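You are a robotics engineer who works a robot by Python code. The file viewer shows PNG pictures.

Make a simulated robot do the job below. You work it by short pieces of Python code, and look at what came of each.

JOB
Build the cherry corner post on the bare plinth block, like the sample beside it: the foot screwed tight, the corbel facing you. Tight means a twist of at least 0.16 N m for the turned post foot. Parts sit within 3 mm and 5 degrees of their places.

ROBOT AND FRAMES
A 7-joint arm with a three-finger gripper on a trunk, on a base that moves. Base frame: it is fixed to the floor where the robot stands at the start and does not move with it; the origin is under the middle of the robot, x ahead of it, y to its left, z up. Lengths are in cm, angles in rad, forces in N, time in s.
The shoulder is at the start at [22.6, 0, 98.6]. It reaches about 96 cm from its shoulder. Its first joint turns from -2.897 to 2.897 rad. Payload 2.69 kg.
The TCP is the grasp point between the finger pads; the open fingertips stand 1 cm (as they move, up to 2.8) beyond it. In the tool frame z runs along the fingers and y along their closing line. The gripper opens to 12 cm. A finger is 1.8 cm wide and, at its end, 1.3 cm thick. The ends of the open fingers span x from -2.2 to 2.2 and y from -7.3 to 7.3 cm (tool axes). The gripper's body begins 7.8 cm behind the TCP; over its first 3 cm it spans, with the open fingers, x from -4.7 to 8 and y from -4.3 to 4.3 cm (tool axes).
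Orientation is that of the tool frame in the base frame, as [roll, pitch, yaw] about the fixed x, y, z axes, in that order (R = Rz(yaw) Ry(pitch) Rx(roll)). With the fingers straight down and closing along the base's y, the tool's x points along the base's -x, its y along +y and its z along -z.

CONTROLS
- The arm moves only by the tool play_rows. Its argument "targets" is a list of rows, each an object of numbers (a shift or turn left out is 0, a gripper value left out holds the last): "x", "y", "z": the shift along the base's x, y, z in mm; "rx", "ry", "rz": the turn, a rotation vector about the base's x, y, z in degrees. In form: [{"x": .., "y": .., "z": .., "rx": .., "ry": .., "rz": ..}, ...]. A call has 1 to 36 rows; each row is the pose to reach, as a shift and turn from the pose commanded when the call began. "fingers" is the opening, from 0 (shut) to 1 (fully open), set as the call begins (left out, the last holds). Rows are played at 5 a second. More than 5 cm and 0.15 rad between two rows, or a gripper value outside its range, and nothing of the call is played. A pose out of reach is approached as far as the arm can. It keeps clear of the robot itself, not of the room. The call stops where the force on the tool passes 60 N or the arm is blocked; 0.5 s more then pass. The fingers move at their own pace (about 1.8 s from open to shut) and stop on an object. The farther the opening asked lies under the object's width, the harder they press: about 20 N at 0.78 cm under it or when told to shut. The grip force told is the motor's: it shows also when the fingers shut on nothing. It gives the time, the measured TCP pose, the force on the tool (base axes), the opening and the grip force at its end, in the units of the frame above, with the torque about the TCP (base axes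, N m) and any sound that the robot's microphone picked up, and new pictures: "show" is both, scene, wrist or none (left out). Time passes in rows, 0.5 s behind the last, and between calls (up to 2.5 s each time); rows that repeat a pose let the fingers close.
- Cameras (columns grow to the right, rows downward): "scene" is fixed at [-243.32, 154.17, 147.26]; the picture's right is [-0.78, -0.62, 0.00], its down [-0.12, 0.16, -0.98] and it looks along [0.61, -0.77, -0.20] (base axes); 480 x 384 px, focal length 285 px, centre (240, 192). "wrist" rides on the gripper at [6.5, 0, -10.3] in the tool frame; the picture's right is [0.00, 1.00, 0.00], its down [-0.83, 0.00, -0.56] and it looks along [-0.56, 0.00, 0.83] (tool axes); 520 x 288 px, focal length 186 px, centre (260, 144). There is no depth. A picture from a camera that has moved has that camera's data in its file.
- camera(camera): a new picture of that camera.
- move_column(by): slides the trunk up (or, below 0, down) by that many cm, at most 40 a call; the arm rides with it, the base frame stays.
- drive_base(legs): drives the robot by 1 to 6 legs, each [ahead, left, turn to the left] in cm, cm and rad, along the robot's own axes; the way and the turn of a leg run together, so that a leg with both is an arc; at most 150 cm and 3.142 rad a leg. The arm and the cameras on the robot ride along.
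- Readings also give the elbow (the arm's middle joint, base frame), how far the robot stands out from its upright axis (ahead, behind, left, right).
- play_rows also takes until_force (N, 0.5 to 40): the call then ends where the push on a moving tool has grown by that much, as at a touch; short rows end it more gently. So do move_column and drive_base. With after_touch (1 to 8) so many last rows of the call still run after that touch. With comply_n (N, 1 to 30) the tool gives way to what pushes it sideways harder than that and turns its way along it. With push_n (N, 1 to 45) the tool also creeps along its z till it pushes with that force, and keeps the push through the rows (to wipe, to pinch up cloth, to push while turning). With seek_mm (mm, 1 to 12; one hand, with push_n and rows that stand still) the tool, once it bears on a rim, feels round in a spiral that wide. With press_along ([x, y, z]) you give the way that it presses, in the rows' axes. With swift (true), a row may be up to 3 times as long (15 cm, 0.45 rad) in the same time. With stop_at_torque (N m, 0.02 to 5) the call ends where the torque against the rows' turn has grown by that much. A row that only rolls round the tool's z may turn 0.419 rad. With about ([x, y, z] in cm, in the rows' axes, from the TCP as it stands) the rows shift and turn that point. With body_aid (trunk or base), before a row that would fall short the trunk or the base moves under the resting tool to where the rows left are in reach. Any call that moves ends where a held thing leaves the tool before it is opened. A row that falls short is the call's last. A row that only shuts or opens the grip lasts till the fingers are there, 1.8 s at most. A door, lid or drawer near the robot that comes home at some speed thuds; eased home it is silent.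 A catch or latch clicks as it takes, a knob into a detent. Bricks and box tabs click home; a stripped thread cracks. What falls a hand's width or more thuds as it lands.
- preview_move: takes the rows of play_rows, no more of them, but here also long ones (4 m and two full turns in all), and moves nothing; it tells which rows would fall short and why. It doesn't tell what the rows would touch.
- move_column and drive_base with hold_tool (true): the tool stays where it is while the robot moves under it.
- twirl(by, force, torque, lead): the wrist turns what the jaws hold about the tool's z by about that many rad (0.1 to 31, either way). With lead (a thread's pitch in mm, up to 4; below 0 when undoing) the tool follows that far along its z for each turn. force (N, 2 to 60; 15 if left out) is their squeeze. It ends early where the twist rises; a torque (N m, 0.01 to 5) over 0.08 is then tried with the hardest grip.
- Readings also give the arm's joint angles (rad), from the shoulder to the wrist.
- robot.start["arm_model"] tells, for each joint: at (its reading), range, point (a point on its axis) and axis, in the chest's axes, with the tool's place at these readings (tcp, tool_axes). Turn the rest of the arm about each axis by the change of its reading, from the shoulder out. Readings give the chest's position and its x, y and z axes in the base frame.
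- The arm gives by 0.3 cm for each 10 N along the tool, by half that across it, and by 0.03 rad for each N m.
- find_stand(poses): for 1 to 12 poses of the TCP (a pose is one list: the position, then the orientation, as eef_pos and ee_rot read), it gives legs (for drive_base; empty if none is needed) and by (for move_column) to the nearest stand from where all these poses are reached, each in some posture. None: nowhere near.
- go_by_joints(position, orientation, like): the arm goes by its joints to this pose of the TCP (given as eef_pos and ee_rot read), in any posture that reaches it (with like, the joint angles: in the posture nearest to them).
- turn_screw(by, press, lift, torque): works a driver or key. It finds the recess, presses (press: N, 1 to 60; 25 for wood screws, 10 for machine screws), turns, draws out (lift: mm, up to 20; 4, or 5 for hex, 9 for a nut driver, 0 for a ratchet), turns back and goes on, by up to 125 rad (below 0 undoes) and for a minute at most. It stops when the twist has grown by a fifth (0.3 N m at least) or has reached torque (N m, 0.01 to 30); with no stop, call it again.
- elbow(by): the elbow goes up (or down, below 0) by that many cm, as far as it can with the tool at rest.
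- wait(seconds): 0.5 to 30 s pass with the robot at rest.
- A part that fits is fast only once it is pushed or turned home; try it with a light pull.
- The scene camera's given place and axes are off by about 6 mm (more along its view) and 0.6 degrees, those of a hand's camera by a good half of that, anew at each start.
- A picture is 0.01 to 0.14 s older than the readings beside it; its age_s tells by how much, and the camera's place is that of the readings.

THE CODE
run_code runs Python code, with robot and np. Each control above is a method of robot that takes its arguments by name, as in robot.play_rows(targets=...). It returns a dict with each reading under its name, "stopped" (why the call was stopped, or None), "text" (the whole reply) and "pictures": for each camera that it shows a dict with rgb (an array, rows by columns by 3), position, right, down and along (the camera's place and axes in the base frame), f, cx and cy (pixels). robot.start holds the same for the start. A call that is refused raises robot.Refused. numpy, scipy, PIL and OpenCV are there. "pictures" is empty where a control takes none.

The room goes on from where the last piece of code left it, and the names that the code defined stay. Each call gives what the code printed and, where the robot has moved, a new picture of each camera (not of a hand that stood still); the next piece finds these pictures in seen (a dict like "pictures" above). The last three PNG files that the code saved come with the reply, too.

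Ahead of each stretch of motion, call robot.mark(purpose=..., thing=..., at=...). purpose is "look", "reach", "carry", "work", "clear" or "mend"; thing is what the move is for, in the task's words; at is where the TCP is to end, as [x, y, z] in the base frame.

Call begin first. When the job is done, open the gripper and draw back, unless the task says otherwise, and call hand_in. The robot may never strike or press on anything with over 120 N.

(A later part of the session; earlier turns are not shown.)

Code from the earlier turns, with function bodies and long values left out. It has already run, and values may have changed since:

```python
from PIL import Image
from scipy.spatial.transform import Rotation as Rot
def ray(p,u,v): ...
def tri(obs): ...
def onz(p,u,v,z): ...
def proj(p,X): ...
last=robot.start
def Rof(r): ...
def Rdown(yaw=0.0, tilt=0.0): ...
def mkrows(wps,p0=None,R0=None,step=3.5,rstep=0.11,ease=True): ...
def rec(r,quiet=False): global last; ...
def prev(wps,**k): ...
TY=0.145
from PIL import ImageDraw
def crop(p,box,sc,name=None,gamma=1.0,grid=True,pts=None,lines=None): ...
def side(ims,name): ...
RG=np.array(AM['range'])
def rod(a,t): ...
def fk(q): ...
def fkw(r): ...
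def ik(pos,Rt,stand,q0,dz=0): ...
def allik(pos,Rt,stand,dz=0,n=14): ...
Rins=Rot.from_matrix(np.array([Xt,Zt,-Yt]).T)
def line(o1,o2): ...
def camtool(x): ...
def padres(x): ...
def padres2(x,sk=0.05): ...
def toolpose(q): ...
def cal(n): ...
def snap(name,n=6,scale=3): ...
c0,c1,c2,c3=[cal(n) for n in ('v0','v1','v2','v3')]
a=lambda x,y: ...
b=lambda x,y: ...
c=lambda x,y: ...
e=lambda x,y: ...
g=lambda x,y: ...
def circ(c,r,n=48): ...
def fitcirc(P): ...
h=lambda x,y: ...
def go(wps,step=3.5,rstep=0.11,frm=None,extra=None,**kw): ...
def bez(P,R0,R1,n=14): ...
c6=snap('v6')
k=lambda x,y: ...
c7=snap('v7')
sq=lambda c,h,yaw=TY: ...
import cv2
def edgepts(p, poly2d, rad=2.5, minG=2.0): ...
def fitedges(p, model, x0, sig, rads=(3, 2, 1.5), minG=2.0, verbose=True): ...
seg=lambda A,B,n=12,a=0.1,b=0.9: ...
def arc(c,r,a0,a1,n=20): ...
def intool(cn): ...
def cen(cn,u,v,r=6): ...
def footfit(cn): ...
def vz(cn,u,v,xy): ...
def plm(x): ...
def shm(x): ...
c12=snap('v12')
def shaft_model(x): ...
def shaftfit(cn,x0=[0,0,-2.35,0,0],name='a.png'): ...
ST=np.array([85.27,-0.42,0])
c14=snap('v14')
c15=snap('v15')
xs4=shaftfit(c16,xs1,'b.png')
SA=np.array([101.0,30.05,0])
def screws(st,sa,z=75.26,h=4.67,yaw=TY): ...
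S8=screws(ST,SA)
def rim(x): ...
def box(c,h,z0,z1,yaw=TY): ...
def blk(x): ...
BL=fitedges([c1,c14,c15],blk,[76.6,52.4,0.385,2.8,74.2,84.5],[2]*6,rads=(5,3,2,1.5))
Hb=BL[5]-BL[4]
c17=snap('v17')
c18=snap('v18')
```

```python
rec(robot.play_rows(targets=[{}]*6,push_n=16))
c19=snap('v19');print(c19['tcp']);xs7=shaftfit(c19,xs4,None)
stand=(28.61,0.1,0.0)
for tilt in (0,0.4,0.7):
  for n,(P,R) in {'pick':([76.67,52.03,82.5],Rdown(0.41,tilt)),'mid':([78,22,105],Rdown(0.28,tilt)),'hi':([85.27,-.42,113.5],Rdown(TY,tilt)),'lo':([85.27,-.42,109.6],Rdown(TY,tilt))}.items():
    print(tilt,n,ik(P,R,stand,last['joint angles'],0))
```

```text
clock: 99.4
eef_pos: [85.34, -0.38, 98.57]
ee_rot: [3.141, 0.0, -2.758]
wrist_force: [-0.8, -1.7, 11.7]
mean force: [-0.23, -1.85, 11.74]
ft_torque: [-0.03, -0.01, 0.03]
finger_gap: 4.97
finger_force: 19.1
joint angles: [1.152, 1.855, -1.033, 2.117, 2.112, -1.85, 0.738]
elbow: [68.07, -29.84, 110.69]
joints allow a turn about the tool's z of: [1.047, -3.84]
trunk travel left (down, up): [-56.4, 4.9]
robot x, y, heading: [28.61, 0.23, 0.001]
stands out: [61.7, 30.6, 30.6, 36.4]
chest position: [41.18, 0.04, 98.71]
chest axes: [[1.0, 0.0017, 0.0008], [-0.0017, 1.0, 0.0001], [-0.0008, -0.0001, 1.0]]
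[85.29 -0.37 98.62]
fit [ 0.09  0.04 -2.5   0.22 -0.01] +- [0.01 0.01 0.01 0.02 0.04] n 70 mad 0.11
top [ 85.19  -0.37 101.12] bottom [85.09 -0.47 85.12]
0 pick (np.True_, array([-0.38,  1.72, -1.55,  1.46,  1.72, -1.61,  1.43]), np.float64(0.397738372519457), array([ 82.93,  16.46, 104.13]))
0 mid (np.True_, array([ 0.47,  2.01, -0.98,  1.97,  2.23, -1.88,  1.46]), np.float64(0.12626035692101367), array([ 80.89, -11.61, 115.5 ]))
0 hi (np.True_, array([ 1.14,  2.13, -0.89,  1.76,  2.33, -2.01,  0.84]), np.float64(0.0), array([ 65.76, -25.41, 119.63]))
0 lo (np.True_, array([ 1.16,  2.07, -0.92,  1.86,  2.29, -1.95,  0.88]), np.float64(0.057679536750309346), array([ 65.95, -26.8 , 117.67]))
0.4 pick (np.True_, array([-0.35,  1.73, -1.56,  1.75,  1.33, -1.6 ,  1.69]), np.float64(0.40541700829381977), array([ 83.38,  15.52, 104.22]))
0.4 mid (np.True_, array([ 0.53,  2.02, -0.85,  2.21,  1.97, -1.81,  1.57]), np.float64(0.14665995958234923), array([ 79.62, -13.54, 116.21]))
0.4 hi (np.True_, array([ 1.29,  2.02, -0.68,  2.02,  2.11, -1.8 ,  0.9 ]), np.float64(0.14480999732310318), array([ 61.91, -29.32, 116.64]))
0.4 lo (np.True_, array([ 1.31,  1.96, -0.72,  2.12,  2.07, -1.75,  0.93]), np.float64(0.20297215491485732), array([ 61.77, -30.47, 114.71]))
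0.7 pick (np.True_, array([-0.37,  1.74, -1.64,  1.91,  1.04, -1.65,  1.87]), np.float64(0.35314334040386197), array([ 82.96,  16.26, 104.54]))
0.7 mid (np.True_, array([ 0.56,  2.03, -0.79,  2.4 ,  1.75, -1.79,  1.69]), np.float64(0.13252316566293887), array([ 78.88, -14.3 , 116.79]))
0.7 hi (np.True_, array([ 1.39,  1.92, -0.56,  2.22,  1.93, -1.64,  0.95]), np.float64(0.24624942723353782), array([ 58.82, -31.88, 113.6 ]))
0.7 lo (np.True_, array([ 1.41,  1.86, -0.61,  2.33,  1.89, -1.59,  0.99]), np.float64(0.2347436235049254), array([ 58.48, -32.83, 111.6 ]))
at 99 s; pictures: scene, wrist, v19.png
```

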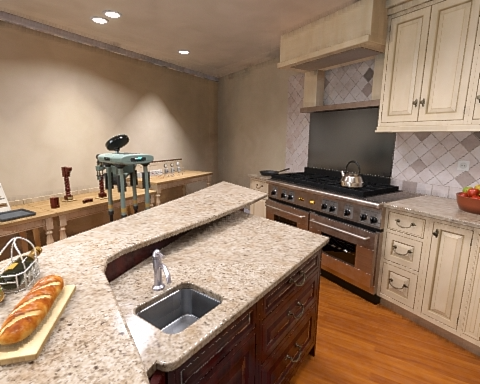

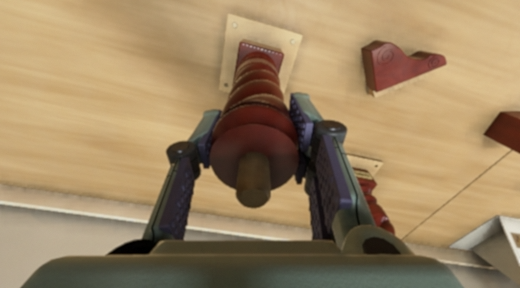

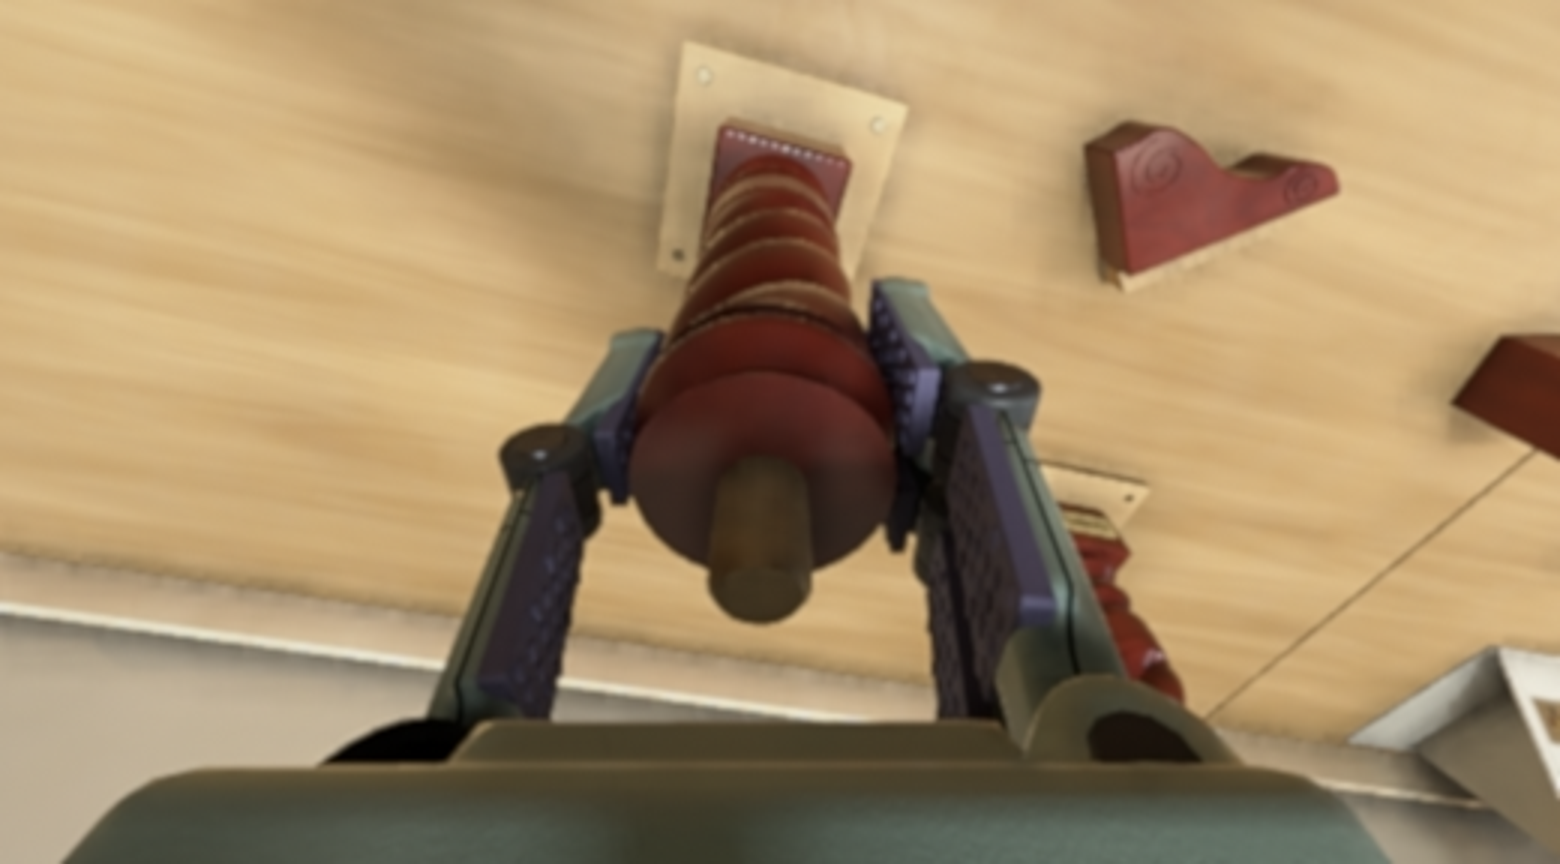

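```python
def rect(cn,O,ex,ey,xr,yr,sc=60,gamma=0.7):
    xs=np.arange(xr[0],xr[1],1/sc);ys=np.arange(yr[0],yr[1],1/sc)
    P=np.array(O)+xs[None,:,None]*np.array(ex)+ys[:,None,None]*np.array(ey);uv=proj(cn,P.reshape(-1,3)).reshape(len(ys),len(xs),2).astype(np.float32)-0.5
    a=cv2.remap(np.asarray(cn['rgb'],np.float32),uv[...,0],uv[...,1],cv2.INTER_CUBIC);im=Image.fromarray((255*(np.clip(a,0,255)/255)**gamma).astype(np.uint8));d=ImageDraw.Draw(im)
    for x in range(int(np.ceil(xr[0])),int(xr[1])+1):
        for y in range(int(np.ceil(yr[0])),int(yr[1])+1):
            X,Y=(x-xr[0])*sc,(y-yr[0])*sc;d.ellipse([X-1.5,Y-1.5,X+1.5,Y+1.5],fill=(0,0,255) if x and y else (0,200,0))
    return im
K0,rs=tri([c(1069,432),(c6,412.6,64.8),(c14,1103/3,257/3),(c15,1126/3,272/3)]);print(K0,rs)
K1,rs=tri([a(1458,187),c(1444,187),(c14,1294/3,180/3),(c15,1339/3,189/3)]);print(K1,rs)
K0[2]=K1[2]=77.65;dn=(K1-K0)/np.linalg.norm(K1-K0);fr=np.array([-dn[1],dn[0],0]);print(np.linalg.norm(K1-K0),dn,fr)
side([rect(cn,K0,fr,dn,(-2,7.5),(-1,11.5),50) for cn in (c1,c6,c15)],'a.png')
def segd(A,B,C,ztop):
    P=A+np.linspace(0,1,30)[:,None]*(B-A);return np.sqrt(((P[:,:2]-C[:2])**2).sum(1)+np.clip(P[:,2]-ztop,0,None)**2).min()
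for stand in [(8,32,0),(8,38,0),(4,34,0),(10,42,0)]:
    q=np.array(last['joint angles']);print(stand)
    for n,(P,R) in {'pick':([76.67,52.03,82.5],Rdown(0.41,0.6)),'hi':([85.27,-.42,113.2],Rdown(TY,0.6)),'lo':([85.27,-.42,109.6],Rdown(TY,0.6)),'m':([78,15,95],Rdown(-1.1)),'corbel':([76.8,22.8,76],Rdown(-2.33)),
      'm2':([76,18,100],Rot.from_rotvec((Rins*Rdown(-2.33).inv()).as_rotvec()/2)*Rdown(-2.33)),'ins_hi':([81.5,-1,116],Rins),'ins_lo':([81.5,-1,106.7],Rins)}.items():
        ok,q,mg,el=ik(P,R,stand,q,0);print('  ',n,ok,q,round(mg,2),el)
```

```text
[81.27 19.81 77.67] [0.09 0.11 0.1  0.13]
[73.54 26.87 77.7 ] [0.14 0.08 0.1  0.06]
10.468070558980589 [-0.74  0.67  0.  ] [-0.67 -0.74  0.  ]
(8, 32, 0)
   pick True [ 0.71  1.54 -1.45  2.26  1.08 -1.42  1.15] 0.31 [60.04 11.08 97.79]
   hi True [ 1.25  1.84 -0.94  1.18  1.67 -1.65 -0.09] 0.33 [ 43.97   0.45 110.08]
   lo True [ 1.3   1.78 -0.98  1.28  1.67 -1.59 -0.06] 0.39 [ 42.81  -0.72 107.89]
   m True [ 1.22  1.89 -1.35  1.64  1.91 -1.76  1.59] 0.25 [ 45.47   1.33 110.61]
   corbel False [ 1.12  1.92 -1.8   1.92  1.84 -1.25  3.  ] 0.0 [ 48.54   2.78 109.98]
   m2 False [ 1.06  1.92 -1.28  2.05  1.3  -2.01  3.  ] 0.0 [ 49.99   4.47 111.69]
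   ins_hi True [ 0.25  1.04 -0.06  1.75 -1.21 -1.49  1.92] 0.51 [62.45 24.1  83.44]
   ins_lo True [-0.01  0.84  0.26  1.84 -1.37 -1.26  1.99] 0.73 [59.57 31.28 76.97]
(8, 38, 0)
   pick True [ 0.9   1.51 -1.44  2.32  1.11 -1.39  1.02] 0.24 [55.67 12.04 96.74]
   hi True [ 1.22  1.86 -0.95  0.95  1.65 -1.67 -0.28] 0.31 [ 44.96   7.12 110.68]
   lo True [ 1.27  1.79 -0.98  1.08  1.66 -1.61 -0.24] 0.37 [ 43.55   5.7  108.34]
   m True [ 1.27  1.89 -1.38  1.55  1.89 -1.76  1.44] 0.24 [ 43.75   6.54 110.56]
   corbel True [ 1.24  1.72 -1.66  1.86  1.69 -1.44  2.93] 0.07 [ 45.36   5.41 103.72]
   m2 False [ 1.17  1.83 -1.23  2.04  1.18 -2.01  3.  ] 0.0 [ 46.97   7.44 108.78]
   ins_hi True [ 0.48  1.07 -0.2   1.69 -1.02 -1.52  1.99] 0.48 [60.45 23.32 84.45]
   ins_lo True [ 0.22  0.85  0.13  1.78 -1.21 -1.28  2.01] 0.73 [59.02 31.23 77.3 ]
(4, 34, 0)
   pick True [ 0.75  1.5  -1.44  2.16  1.08 -1.39  1.01] 0.41 [55.31 12.15 96.63]
   hi True [ 1.11  1.86 -0.94  0.93  1.58 -1.66 -0.22] 0.31 [ 44.3    4.91 110.66]
   lo True [ 1.16  1.79 -0.98  1.05  1.59 -1.6  -0.18] 0.37 [ 43.     3.3  108.31]
   m True [ 1.13  1.89 -1.4   1.46  1.88 -1.77  1.49] 0.24 [ 44.24   4.81 110.51]
   corbel True [ 1.08  1.76 -1.71  1.75  1.74 -1.4   2.97] 0.03 [ 46.19   4.32 104.98]
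   m2 False [ 1.01  1.84 -1.28  1.92  1.15 -2.01  3.  ] 0.0 [ 47.85   6.68 108.97]
   ins_hi True [ 0.34  1.11 -0.16  1.58 -1.14 -1.51  2.04] 0.5 [58.56 23.25 85.58]
   ins_lo True [ 0.09  0.9   0.18  1.67 -1.35 -1.27  2.09] 0.74 [56.67 30.67 78.8 ]
(10, 42, 0)
   pick True [ 1.04  1.49 -1.43  2.41  1.14 -1.37  0.96] 0.16 [53.63 12.69 96.28]
   hi True [ 1.24  1.87 -0.95  0.85  1.67 -1.68 -0.39] 0.29 [ 46.23  10.98 111.15]
   lo True [ 1.3   1.8  -0.98  0.98  1.68 -1.63 -0.35] 0.36 [ 44.61   9.45 108.7 ]
   m True [ 1.36  1.89 -1.38  1.54  1.89 -1.76  1.35] 0.24 [ 43.15   9.57 110.55]
   corbel True [ 1.35  1.69 -1.63  1.88  1.67 -1.48  2.85] 0.15 [ 43.98   7.92 102.59]
   m2 False [ 1.29  1.79 -1.2   2.08  1.16 -2.01  3.  ] 0.0 [ 45.22   9.4  107.76]
   ins_hi True [ 0.63  1.08 -0.28  1.71 -0.89 -1.54  2.01] 0.47 [60.05 23.05 84.67]
   ins_lo True [ 0.37  0.83  0.04  1.8  -1.09 -1.29  2.  ] 0.72 [59.53 31.26 76.99]
at 99 s; pictures: a.png
```

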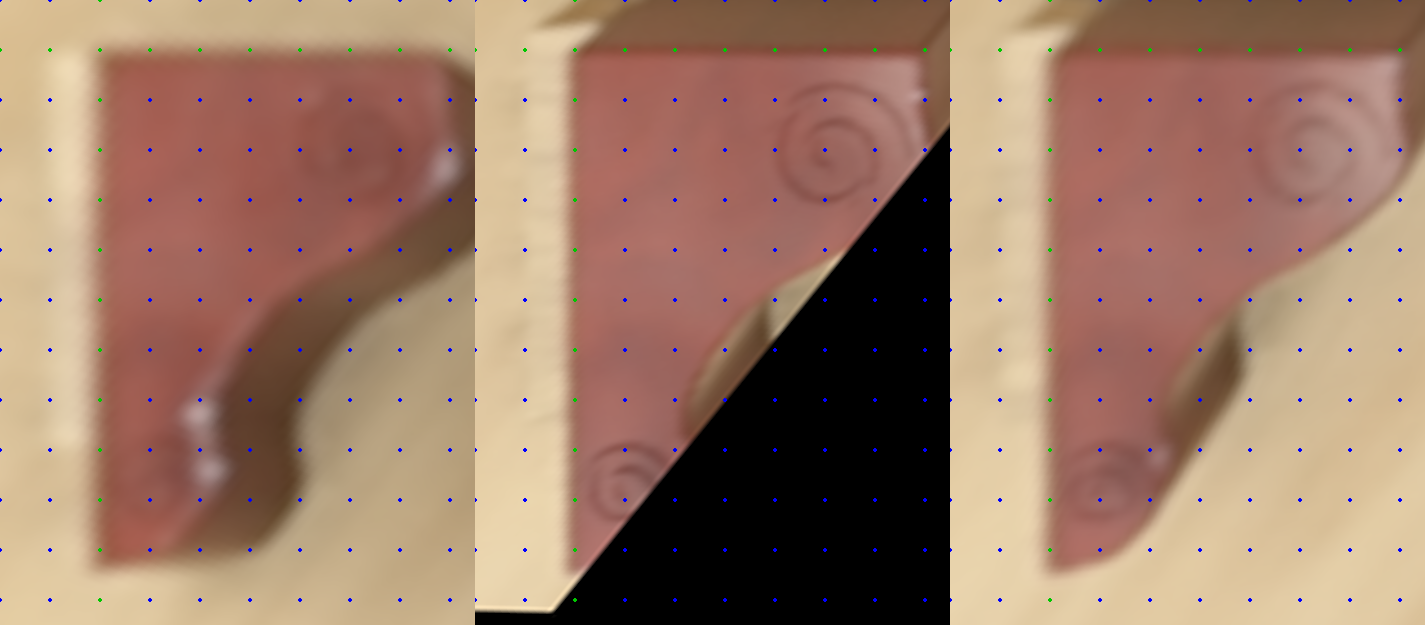

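```python
def wrap(a): return (a+np.pi)%(2*np.pi)-np.pi
L1=np.hypot(36,3.53);PH=np.arctan2(3.53,36)
def ik_sw(pos,Rt,stand,psi,dz=0):
    # analytic; psi=0 elbow right & level, >0 up, pi left
    Rb=rod([0,0,1],stand[2]);sh=np.array([stand[0],stand[1],0])+Rb@np.array([22.55,0,98.65+dz])
    Rm=Rb.T@Rt.as_matrix();W=Rb.T@(np.array(pos)-sh)-Rm[:,2]*23.54;d=np.linalg.norm(W)
    if d>72: return None
    u=W/d;rt=np.cross(u,[0,0,1]);rt/=np.linalg.norm(rt);up=np.cross(rt,u);o=rt*np.cos(psi)+up*np.sin(psi)
    al=np.arccos(d/2/L1)+PH
    a1=u*np.cos(al)+o*np.sin(al);a2=u*np.cos(al)-o*np.sin(al);ax=np.cross(a1,a2);ax/=np.linalg.norm(ax)
    q1=-np.arctan2(a1[1],a1[0]);q2=np.arccos(-a1[2]);R2=rod([0,0,-1],q1)@rod([0,-1,0],q2);v=R2.T@ax;q3=np.arctan2(-v[0],-v[1]);q4=2*al
    R4=R2@rod([0,0,-1],q3)@rod([0,-1,0],q4);z=R4.T@Rm[:,2];q6=-np.arccos(-z[2]);q5=np.arctan2(z[1],-z[0])
    y=(R4@rod([0,0,-1],q5)@rod([0,-1,0],q6)).T@Rm[:,1];q7=np.arctan2(y[0],y[1])
    return np.array([q1,q2,q3,q4,q5,q6,q7]),sh+Rb@(L1*(u*np.cos(al-PH)+o*np.sin(al-PH)))
print(ik_sw(last['eef_pos'],Rof(last),(28.6,0.1,0),0.05),last['joint angles'])
CY=np.arctan2(-dn[1],-dn[0])-np.pi/2;print('corbel yaw',CY)
Rc=Rdown(CY);rv=(Rins*Rc.inv()).as_rotvec()
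path=[([76.7,22.5,76.5],Rc),([76.7,22,88],Rc),([76.7,19,97],Rot.from_rotvec(rv*.25)*Rc),([77,14,105],Rot.from_rotvec(rv*.5)*Rc),([78,7,112],Rot.from_rotvec(rv*.75)*Rc),([81.5,-1,116],Rins),([81.5,-1,106.7],Rins)]
for stand in [(8,38,0),(10,44,0),(14,48,0),(4,50,0),(10,60,0)]:
    print(stand)
    for P,R in [([76.67,52.03,82.5],Rdown(0.41,0.5)),([85.27,-.42,113.2],Rdown(TY,0.5))]+path:
        ok=[]
        for psi in np.arange(-1.5,1.0,0.04):
            s_=ik_sw(P,R,stand,psi)
            if s_ is None: continue
            q,el=s_;q[6]=q[6]+2*np.pi*(q[6]<-2);mg=min((q-RG[:,0]).min(),(RG[:,1]-q).min())
            if mg>0: ok.append((mg,el[2],q,el))
        if ok:
            bst=max(ok,key=lambda t:t[0]);print('   ',P,'elbow z %.0f..%.0f'%(min(t[1] for t in ok),max(t[1] for t in ok)),'best',round(bst[0],2),bst[2],bst[3])
        else: print('   ',P,'none')
```

```text
(array([ 1.17,  1.89, -1.05,  2.12,  2.13, -1.81,  0.71]), array([ 66.98, -29.73, 111.6 ])) [1.152, 1.855, -1.033, 2.117, 2.112, -1.85, 0.738]
corbel yaw -2.3108588422366423
(8, 38, 0)
    [76.67, 52.03, 82.5] elbow z 78..118 best 0.31 [ 0.8   1.29 -1.29  2.25  1.1  -1.67  0.89] [57.19 15.31 89.49]
    [85.27, -0.42, 113.2] elbow z 108..119 best 0.25 [ 1.14  1.91 -0.98  0.82  1.62 -1.76 -0.33] [ 47.17   8.94 112.36]
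    [76.7, 22.5, 76.5] elbow z 87..117 best 0.16 [ 1.2   1.98 -1.86  1.86  1.91 -1.19  2.84] [ 45.8    8.11 112.16]
    [76.7, 22, 88] elbow z 97..118 best 0.18 [ 1.27  1.96 -1.55  1.79  1.96 -1.51  2.82] [ 43.68   7.27 112.49]
    [76.7, 19, 97] none
    [77, 14, 105] none
    [78, 7, 112] elbow z 86..86 best 0.08 [ 0.3   1.11 -0.07  1.87 -0.98 -1.92  1.64] [62.99 28.38 85.87]
    [81.5, -1, 116] elbow z 84..110 best 0.56 [ 0.38  1.06 -0.08  1.69 -1.09 -1.45  1.95] [61.41 25.97 84.12]
    [81.5, -1, 106.7] elbow z 77..101 best 0.61 [ 0.39  0.84 -0.09  1.78 -1.12 -1.4   2.07] [57.63 27.13 77.27]
(10, 44, 0)
    [76.67, 52.03, 82.5] elbow z 78..118 best 0.21 [ 0.96  1.14 -1.21  2.35  1.1  -1.77  0.74] [54.42 18.81 84.67]
    [85.27, -0.42, 113.2] elbow z 111..118 best 0.22 [ 1.09  1.95 -0.96  0.53  1.55 -1.79 -0.56] [ 50.34  16.35 113.73]
    [76.7, 22.5, 76.5] elbow z 87..117 best 0.26 [ 1.35  1.89 -1.78  1.84  1.83 -1.29  2.74] [ 43.58  11.2  109.19]
    [76.7, 22, 88] elbow z 97..118 best 0.29 [ 1.39  1.87 -1.48  1.77  1.88 -1.6   2.72] [ 42.32  10.92 109.54]
    [76.7, 19, 97] elbow z 105..119 best 0.08 [ 1.46  2.08 -1.39  1.88  1.71 -1.59  2.92] [ 39.59  13.55 116.86]
    [77, 14, 105] elbow z 111..113 best 0.03 [ 1.38  1.87 -1.16  1.92  1.17 -1.98  2.96] [ 42.24  11.24 110.54]
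    [78, 7, 112] elbow z 86..114 best 0.11 [ 0.44  1.11 -0.07  1.88 -0.84 -1.9   1.63] [63.22 29.72 85.85]
    [81.5, -1, 116] elbow z 84..110 best 0.61 [ 0.5   1.06 -0.08  1.68 -0.98 -1.4   1.94] [61.73 28.18 84.28]
    [81.5, -1, 106.7] elbow z 77..101 best 0.67 [ 0.52  0.85 -0.09  1.77 -1.01 -1.33  2.05] [58.18 29.78 77.45]
(14, 48, 0)
    [76.67, 52.03, 82.5] elbow z 77..118 best 0.09 [ 1.07  0.98 -1.14  2.48  1.1  -1.9   0.64] [54.21 22.56 79.95]
    [85.27, -0.42, 113.2] elbow z 112..118 best 0.2 [ 1.14  1.97 -0.98  0.44  1.57 -1.81 -0.68] [ 52.83  19.8  114.4 ]
    [76.7, 22.5, 76.5] elbow z 86..117 best 0.33 [ 1.5   1.83 -1.72  1.9   1.77 -1.35  2.67] [ 42.47  13.4  107.39]
    [76.7, 22, 88] elbow z 97..118 best 0.35 [ 1.52  1.81 -1.42  1.83  1.84 -1.65  2.65] [ 41.79  13.36 107.64]
    [76.7, 19, 97] elbow z 104..119 best 0.16 [ 1.6   1.99 -1.3   1.94  1.66 -1.65  2.84] [ 39.13  15.41 114.13]
    [77, 14, 105] elbow z 108..119 best 0.1 [ 1.55  1.87 -1.13  1.98  1.2  -1.91  2.9 ] [ 40.61  14.08 110.55]
    [78, 7, 112] elbow z 85..115 best 0.11 [ 1.54  1.86 -1.16  1.94  0.75 -1.9   2.87] [ 40.83  13.99 110.21]
    [81.5, -1, 116] elbow z 84..110 best 0.62 [ 0.62  1.04 -0.08  1.74 -0.87 -1.38  1.89] [63.55 29.2  83.61]
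    [81.5, -1, 106.7] elbow z 77..101 best 0.7 [ 0.63  0.82 -0.1   1.83 -0.9  -1.31  2.  ] [59.98 31.31 76.72]
(4, 50, 0)
    [76.67, 52.03, 82.5] elbow z 76..117 best 0.4 [ 1.07  1.26 -1.26  2.16  1.19 -1.57  0.55] [46.11 21.24 88.71]
    [85.27, -0.42, 113.2] none
    [76.7, 22.5, 76.5] elbow z 86..117 best 0.45 [ 1.25  1.71 -1.69  1.51  1.72 -1.47  2.56] [ 41.07  17.2  103.31]
    [76.7, 22, 88] elbow z 97..118 best 0.34 [ 1.25  1.83 -1.53  1.44  1.82 -1.65  2.51] [ 40.91  18.13 107.96]
    [76.7, 19, 97] elbow z 102..118 best 0.27 [ 1.3   1.9  -1.37  1.59  1.5  -1.72  2.73] [ 38.86  18.24 110.84]
    [77, 14, 105] elbow z 104..119 best 0.18 [ 1.31  1.9  -1.28  1.65  1.12 -1.81  2.82] [ 38.52  18.32 111.37]
    [78, 7, 112] elbow z 88..118 best 0.27 [ 0.5   1.19 -0.07  1.59 -0.74 -1.74  1.77] [57.13 33.58 88.47]
    [81.5, -1, 116] elbow z 89..110 best 0.75 [ 0.54  1.2  -0.07  1.33 -0.98 -1.26  2.11] [56.52 32.33 88.76]
    [81.5, -1, 106.7] elbow z 82..101 best 0.79 [ 0.55  1.   -0.08  1.43 -1.02 -1.21  2.21] [54.13 33.5  82.04]
(10, 60, 0)
    [76.67, 52.03, 82.5] elbow z 76..118 best 0.28 [ 1.35  1.08 -1.16  2.29  1.24 -1.71  0.3 ] [42.73 29.09 82.86]
    [85.27, -0.42, 113.2] none
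    [76.7, 22.5, 76.5] elbow z 87..116 best 0.49 [ 1.44  1.66 -1.63  1.48  1.66 -1.52  2.34] [ 40.63  24.86 101.51]
    [76.7, 22, 88] elbow z 97..117 best 0.34 [ 1.43  1.83 -1.53  1.4   1.82 -1.65  2.29] [ 40.94  26.05 107.88]
    [76.7, 19, 97] elbow z 100..118 best 0.32 [ 1.51  1.84 -1.32  1.58  1.47 -1.69  2.52] [ 38.13  25.82 109.1 ]
    [77, 14, 105] elbow z 98..119 best 0.32 [ 1.53  1.85 -1.23  1.65  1.09 -1.69  2.63] [ 37.35  25.87 109.63]
    [78, 7, 112] elbow z 89..118 best 0.35 [ 1.47  1.76 -1.18  1.58  0.59 -1.65  2.65] [ 39.18  25.38 106.76]
    [81.5, -1, 116] elbow z 89..110 best 0.86 [ 0.74  1.21 -0.07  1.3  -0.8  -1.15  2.06] [58.57 36.72 89.19]
    [81.5, -1, 106.7] elbow z 82..101 best 0.85 [ 0.75  1.01 -0.08  1.4  -0.85 -1.08  2.15] [56.52 38.28 82.46]
at 99 s; pictures: none, as the robot has not moved
```

```python
for q in [(1348,690),(1420,603),(1470,525),(1555,380),(1470,800)]:print(q,onz(c7,q[0]/3,q[1]/3,0))
crop(c7,(340,0,520,288),5,'a.png',0.7,lines=[proj(c7,arc([x,y,0],30.6,0,6.28,40)) for x,y in [(28.6,0),(10,27),(6,54)]])
Sx=dict(robot.camera(camera='scene')['pictures']['scene'])
crop(Sx,(0,120,240,330),5,'b.png',0.9,lines=[proj(Sx,arc([x,y,z],30.6,0,6.28,40)) for x,y in [(6,54)] for z in (0,60,118)]);
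```

```text
(1348, 690) [-107.83  126.3     0.  ]
(1420, 603) [-98.21  87.11   0.  ]
(1470, 525) [-88.12  60.36   0.  ]
(1555, 380) [-72.56  23.46   0.  ]
(1470, 800) [-205.24  186.03    0.  ]
at 99 s; pictures: a.png, b.png
```

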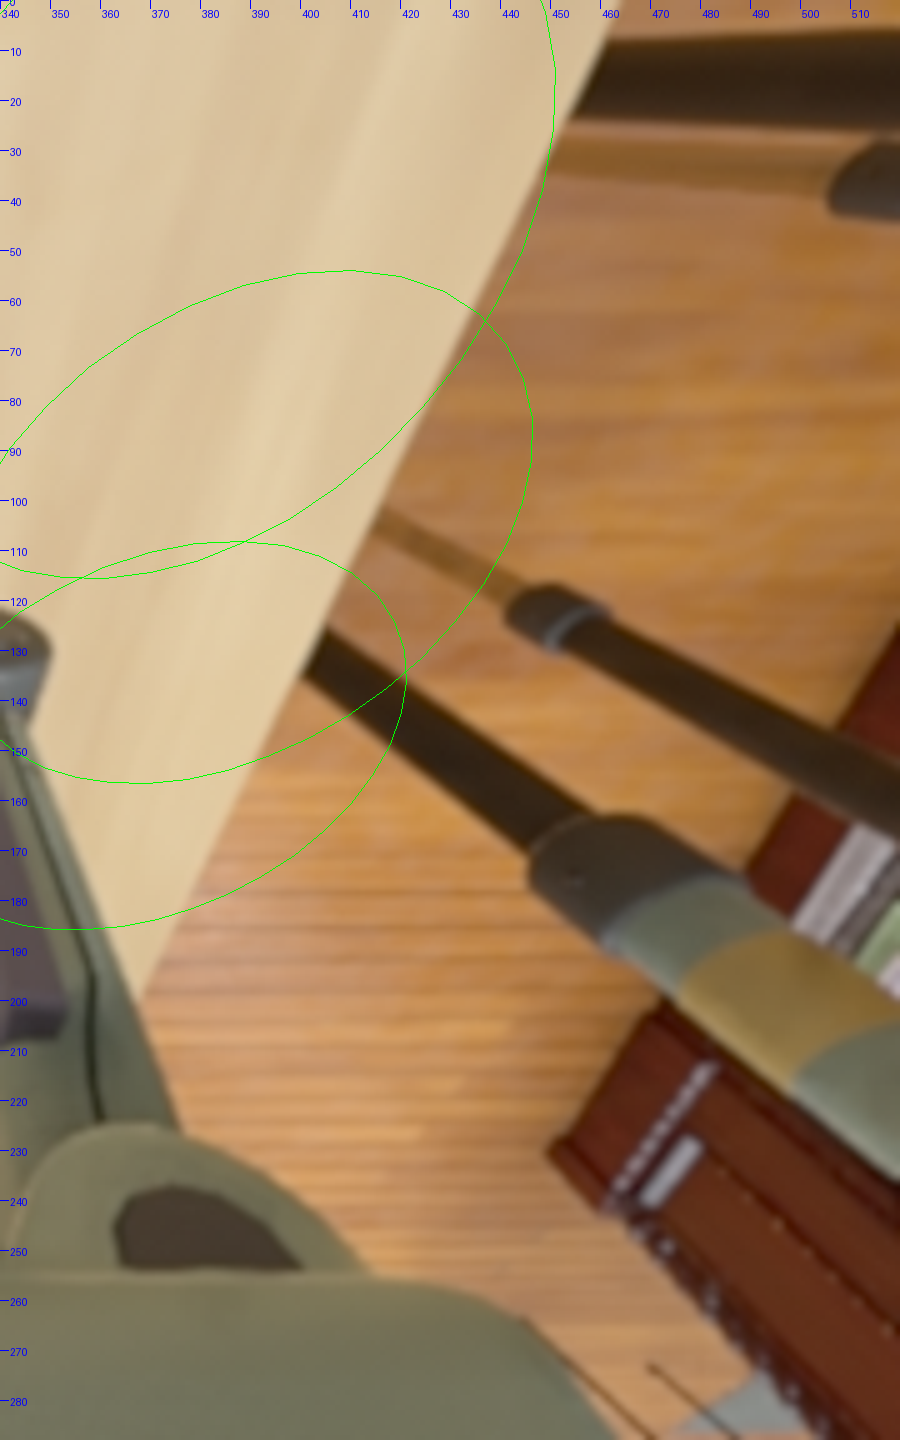

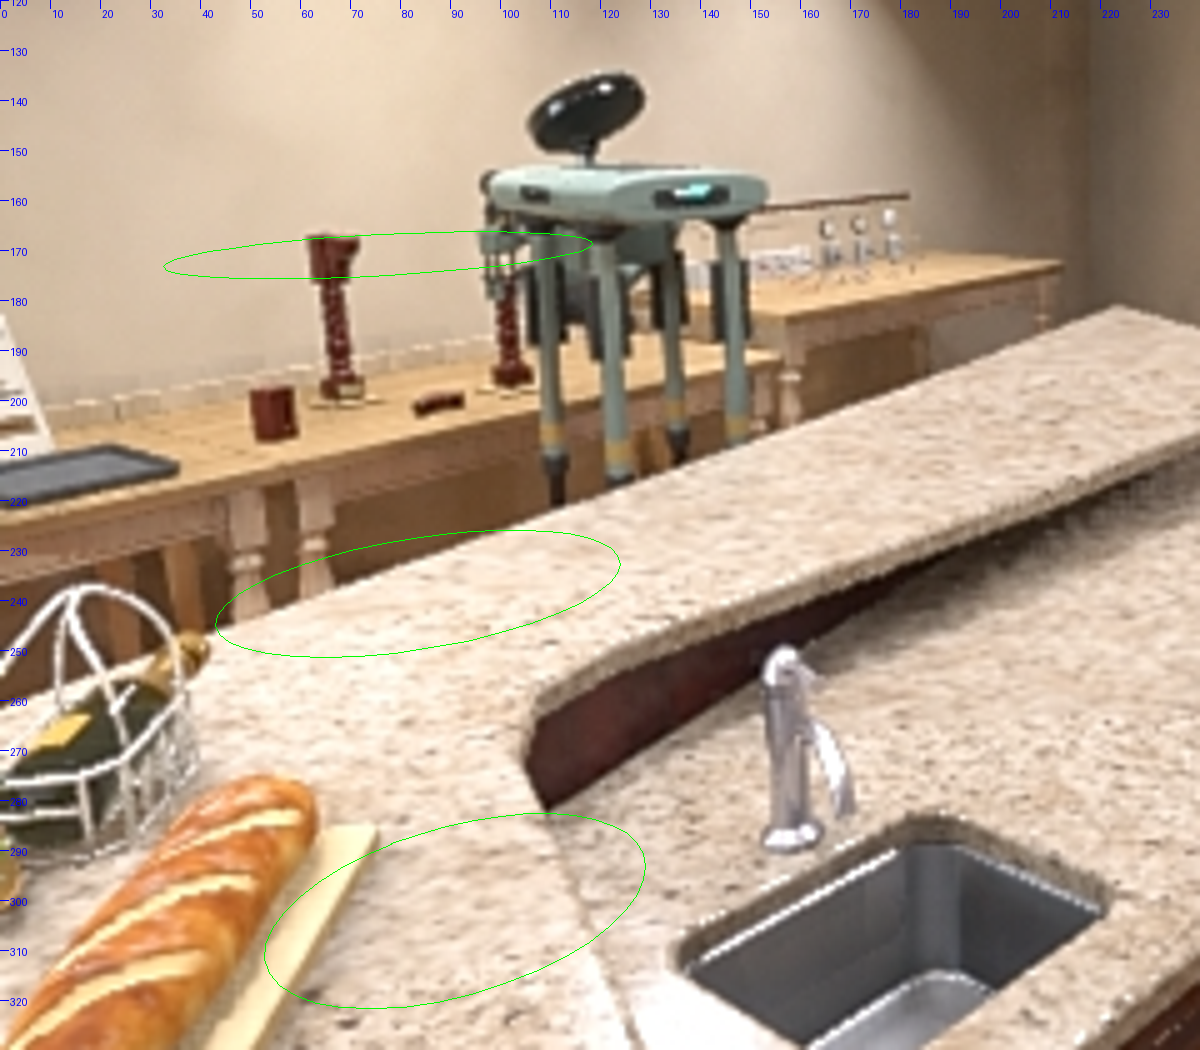

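```python
robot.mark(purpose='clear',thing='twisted post shaft',at=[82,-1.2,108.5])
t0=c19['tcp']+[0,0,-0.4]
rows=[{'z':3},{'z':4},{'z':4}]
r2=mkrows([(t0+[0,0,4],c19['R']),([82,-1.2,108.1],Rdown(0.40,0.4))],p0=t0,R0=c19['R'],step=2.2,rstep=0.1)
for r_ in r2:r_['z']+=4
rows+=r2
print(robot.preview_move(targets=rows)['text'])
rec(robot.play_rows(targets=rows,fingers=0.7))
c20=snap('v20');print(c20['tcp'])
x=fitedges(c20,lambda x:[(0,arc(x[:3],2.37,0.4+0.9,0.4+1.5)),(0,arc(x[:3],2.37,0.4-1.5,0.4-0.9)),(0,arc(x[:3],2.37,0.4+2.3,0.4+4))],[85.25,-0.4,101.15],[1,1,1],rads=(4,2,1.5))
crop(c20,(190,0,330,190),6,'a.png',0.7,lines=[proj(c20,circ(x,2.37))]);
```

```text
every row is in reach
clock: 101.9
eef_pos: [82.03, -1.1, 108.37]
ee_rot: [-3.139, 0.403, -2.741]
wrist_force: [-0.3, -0.3, -0.4]
ft_torque: [0.0, -0.03, -0.02]
finger_gap: 8.38
finger_force: 0.1
joint angles: [1.368, 1.852, -0.649, 2.204, 2.142, -1.744, 0.705]
elbow: [60.13, -32.68, 111.58]
joints allow a turn about the tool's z of: [0.698, -3.84]
trunk travel left (down, up): [-56.4, 4.9]
robot x, y, heading: [28.61, 0.23, 0.001]
stands out: [57.2, 30.6, 30.6, 39.2]
chest position: [41.22, 0.05, 98.72]
chest axes: [[1.0, 0.0017, 0.0002], [-0.0017, 1.0, 0.0001], [-0.0002, -0.0001, 1.0]]
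[ 82.07  -1.14 108.42]
fit [ 85.17  -0.43 101.21] +- [0.04 0.01 0.04] n 60 mad 0.1
at 102 s; pictures: scene, wrist, v20.png, a.png
```

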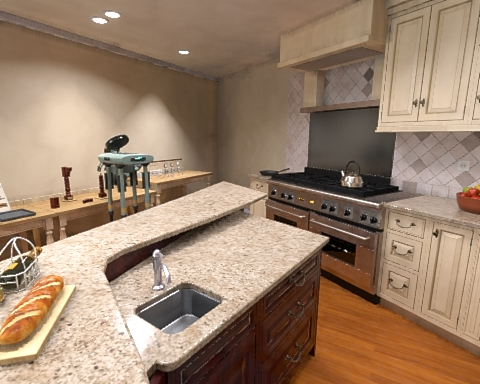

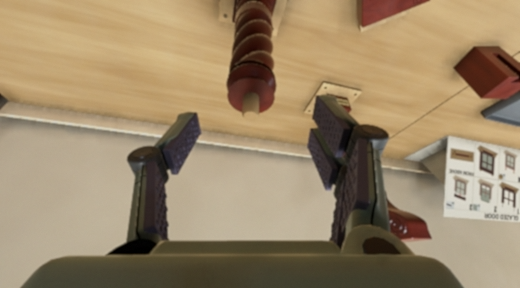

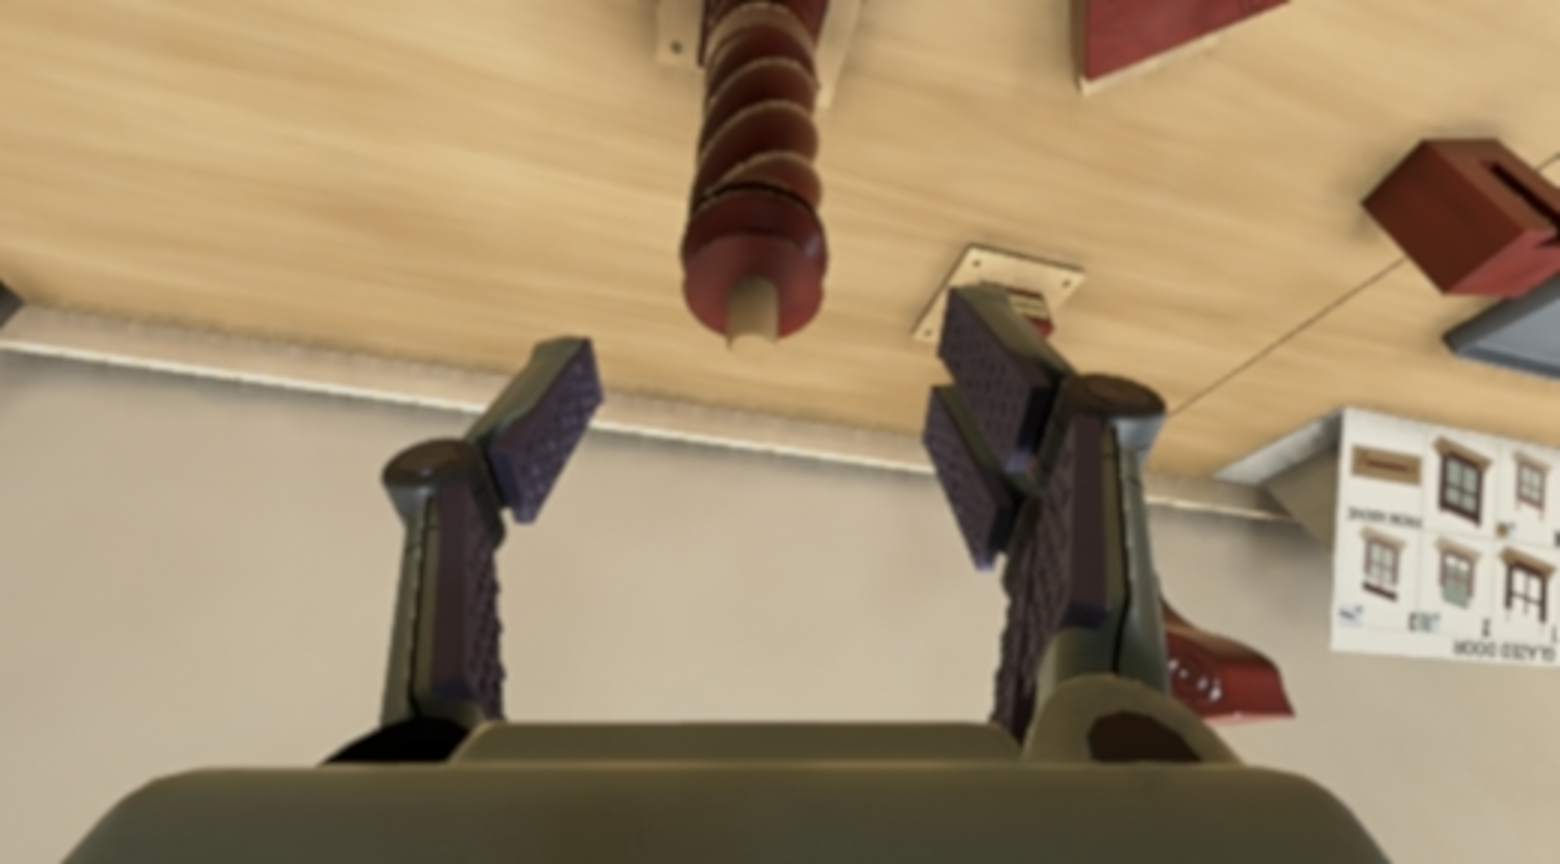

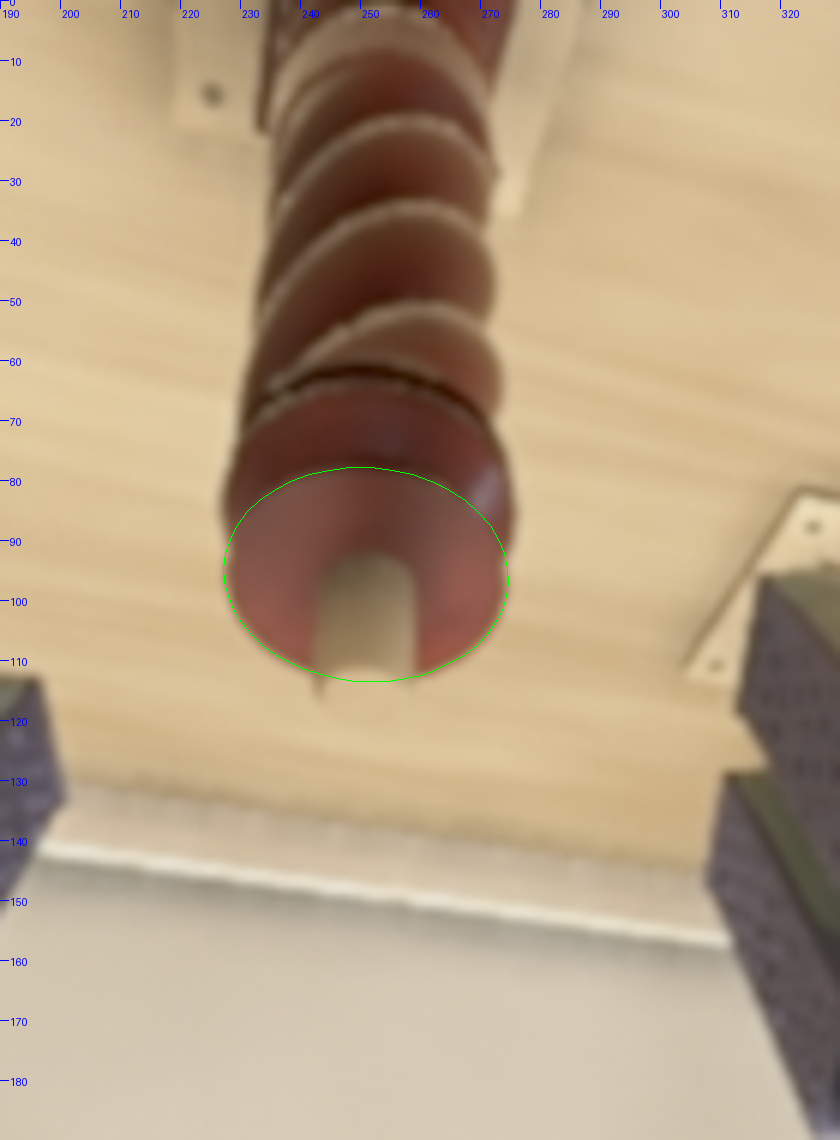

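```python
robot.mark(purpose='reach',thing='slotted head block',at=[76.7,52,82.5])
rec(robot.drive_base(legs=[[-19,28,0]]))
c21=snap('v21');print(c21['tcp'])
u,v=proj(c21,ST+[0,0,84]).astype(int);u2,v2=proj(c21,SA+[0,0,84]).astype(int)
side([crop(c21,(max(u-45,0),v-45,max(u-45,0)+90,v+45),9,None,0.6),crop(c21,(u2-30,v2-30,u2+30,v2+30),12,None,0.6)],'a.png')
```

```text
clock: 104.8
eef_pos: [62.8, 26.14, 108.43]
ee_rot: [3.141, 0.4, -2.747]
wrist_force: [1.0, 1.2, 0.5]
ft_torque: [0.03, 0.0, 0.04]
finger_gap: 8.38
finger_force: 0.1
joint angles: [1.367, 1.854, -0.651, 2.203, 2.143, -1.745, 0.703]
elbow: [40.78, -5.28, 111.37]
trunk travel left (down, up): [-56.4, 4.9]
robot x, y, heading: [9.2, 27.95, -0.001]
stands out: [57.2, 30.6, 30.6, 39.2]
chest position: [22.05, 27.59, 98.69]
chest axes: [[1.0, -0.0057, -0.0002], [0.0057, 1.0, 0.0003], [0.0002, -0.0003, 1.0]]
[ 62.88  26.13 108.36]
at 105 s; pictures: scene, wrist, v21.png, a.png
```

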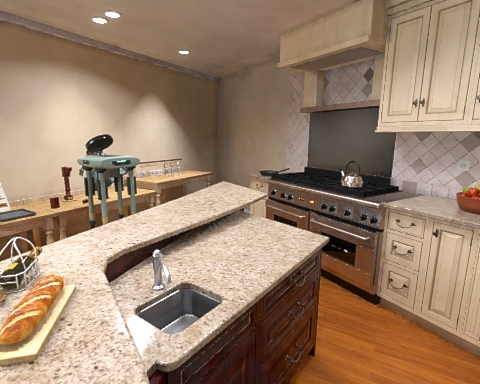

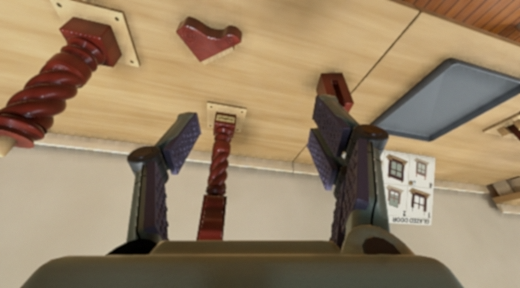

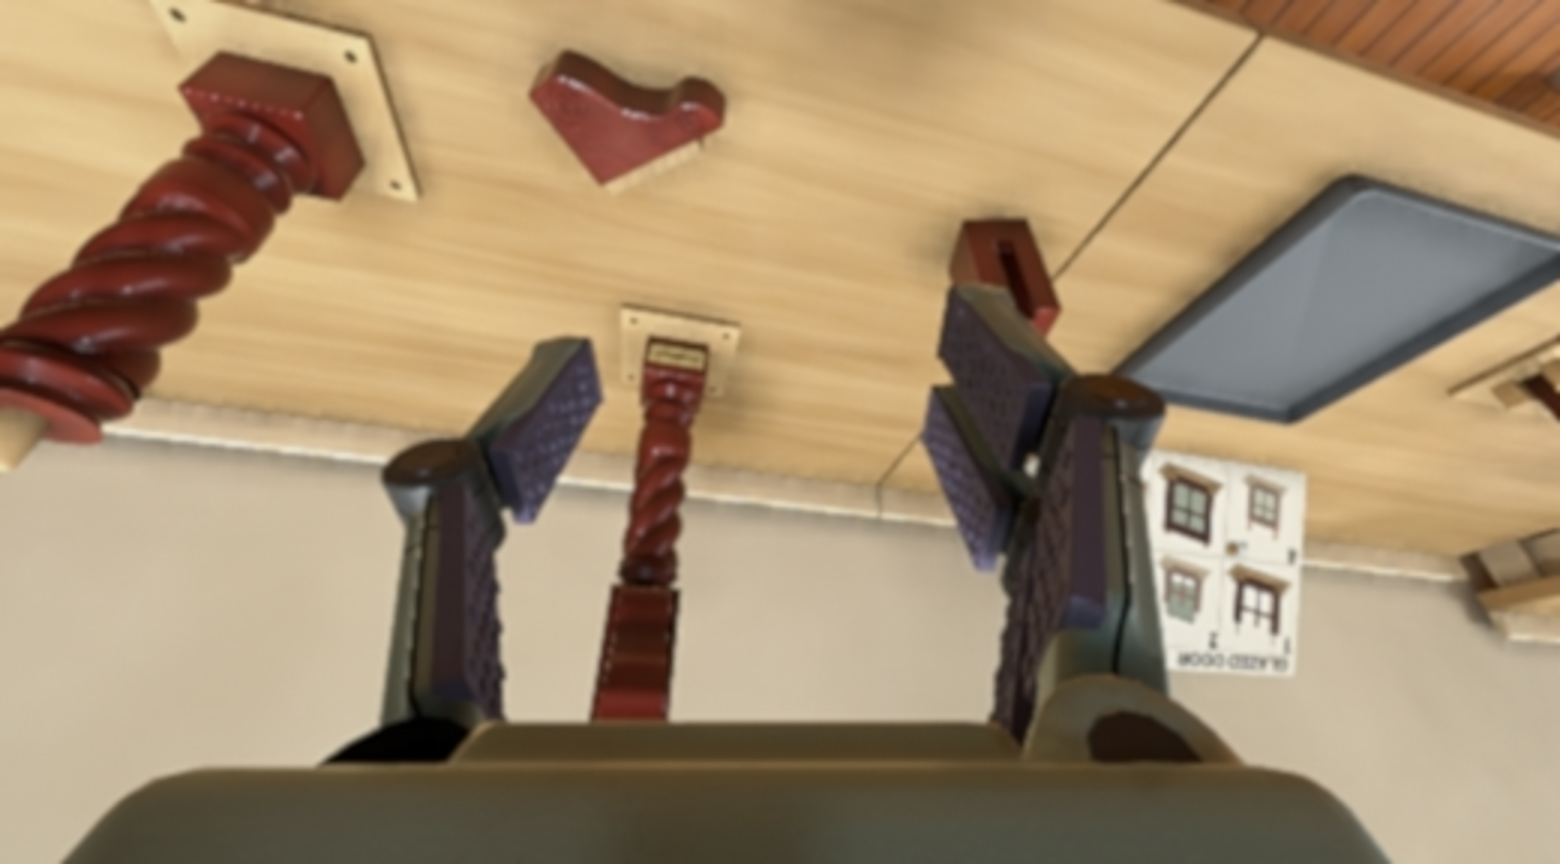

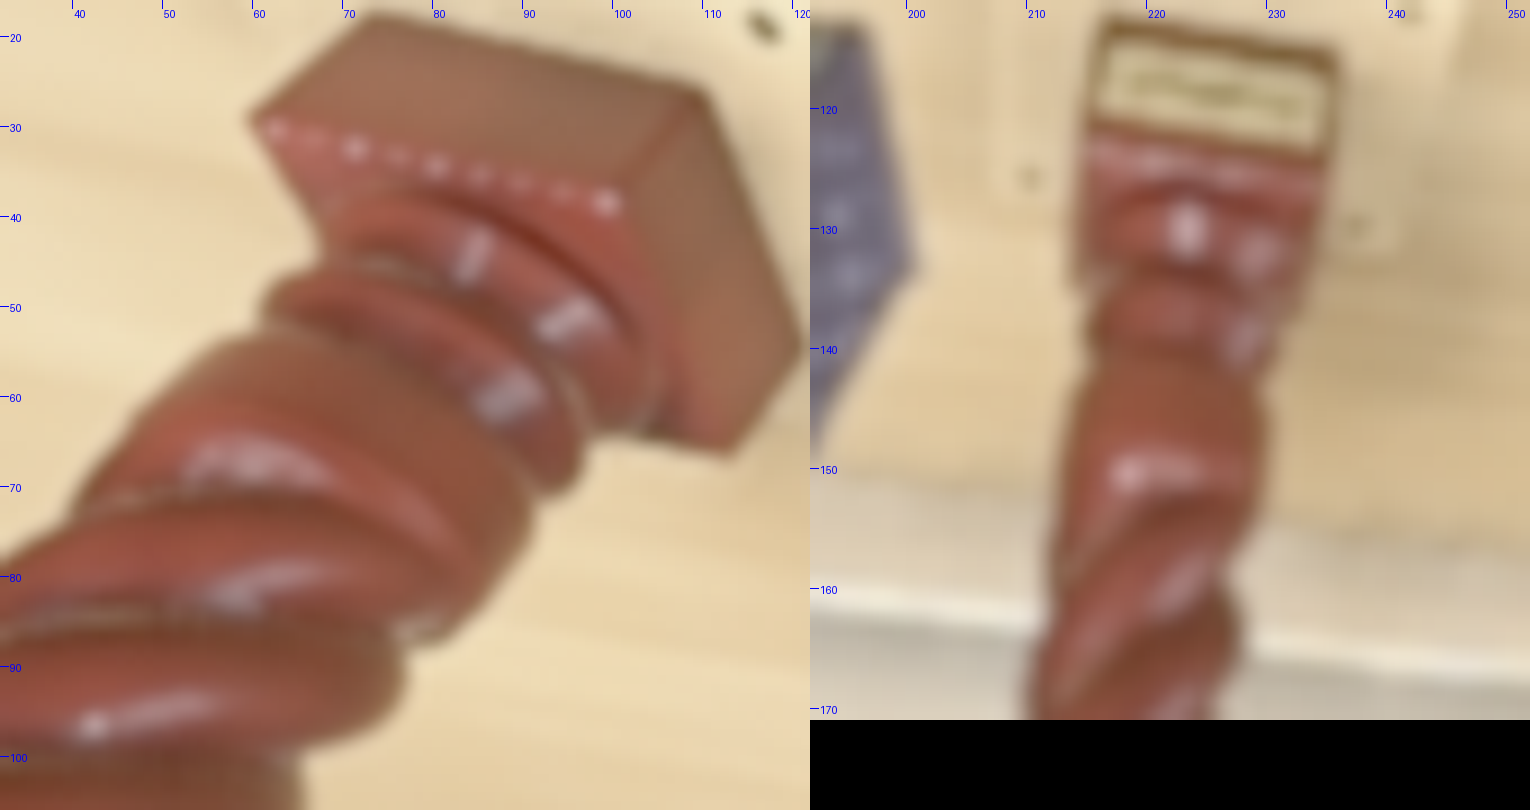

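```python
print([onz(c21,x/3,y/3,75.26) for x,y in [(177,15),(350,56),(396,185)]],S8[:3])
Rb=Rdown(0.41,0.4);PB=np.array([76.67,52.03,82.0])-0.2*np.array([np.cos(.41),np.sin(.41),0]);zb=Rb.apply([0,0,1])
w=bez([c21['tcp'],PB-zb*22,PB-zb*8],c21['R'],Rb)
prev(w)
go(w,step=3.2,frm=c21)
c22=snap('v22');print(c22['tcp'])
def blk2(x):
    A=sq([x[0],x[1],x[4]],x[3],x[2]);B=sq([x[0],x[1],x[5]],x[3],x[2])
    return [(0,seg(A[0],A[1])),(0,seg(A[1],B[1])),(0,seg(A[0],B[0])),(0,seg(B[1],B[2])),(0,seg(B[2],B[3])),(0,seg(B[3],B[0]))]
B2=fitedges(c22,blk2,BL,[1,1,1,1,0.05,1],rads=(6,3,2,1.5))
crop(c22,(195,10,325,150),7,'c.png',0.6,lines=[proj(c22,L) for L in box(B2,B2[3],B2[4],B2[5],B2[2])]);
```

```text
[array([81.33, -5.77, 75.26]), array([79.9 ,  3.52, 75.26]), array([89.18,  4.92, 75.26])] [[81.32 -5.72 75.26]
 [79.97  3.53 75.26]
 [89.22  4.88 75.26]]
every row is in reach
clock: 107.9
eef_pos: [73.58, 50.97, 89.33]
ee_rot: [-3.136, 0.399, -2.734]
wrist_force: [0.2, -0.3, 0.2]
ft_torque: [-0.03, -0.05, 0.02]
finger_gap: 8.38
finger_force: 0.1
joint angles: [0.572, 1.81, -1.346, 2.145, 1.52, -1.482, 1.203]
elbow: [62.89, 11.56, 108.2]
joints allow a turn about the tool's z of: [1.745, -4.189]
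trunk travel left (down, up): [-56.4, 4.9]
robot x, y, heading: [9.18, 27.99, -0.001]
stands out: [67.9, 30.6, 30.6, 30.6]
chest position: [21.88, 27.78, 98.64]
chest axes: [[1.0, -0.0056, 0.0], [0.0056, 1.0, 0.0], [0.0, 0.0, 1.0]]
[73.56 51.06 89.37]
fit [76.51 52.2   0.41  2.72 74.12 84.92] +- [0.03 0.01 0.   0.01 0.05 0.04] n 70 mad 0.03
at 108 s; pictures: scene, wrist, v22.png, c.png
```

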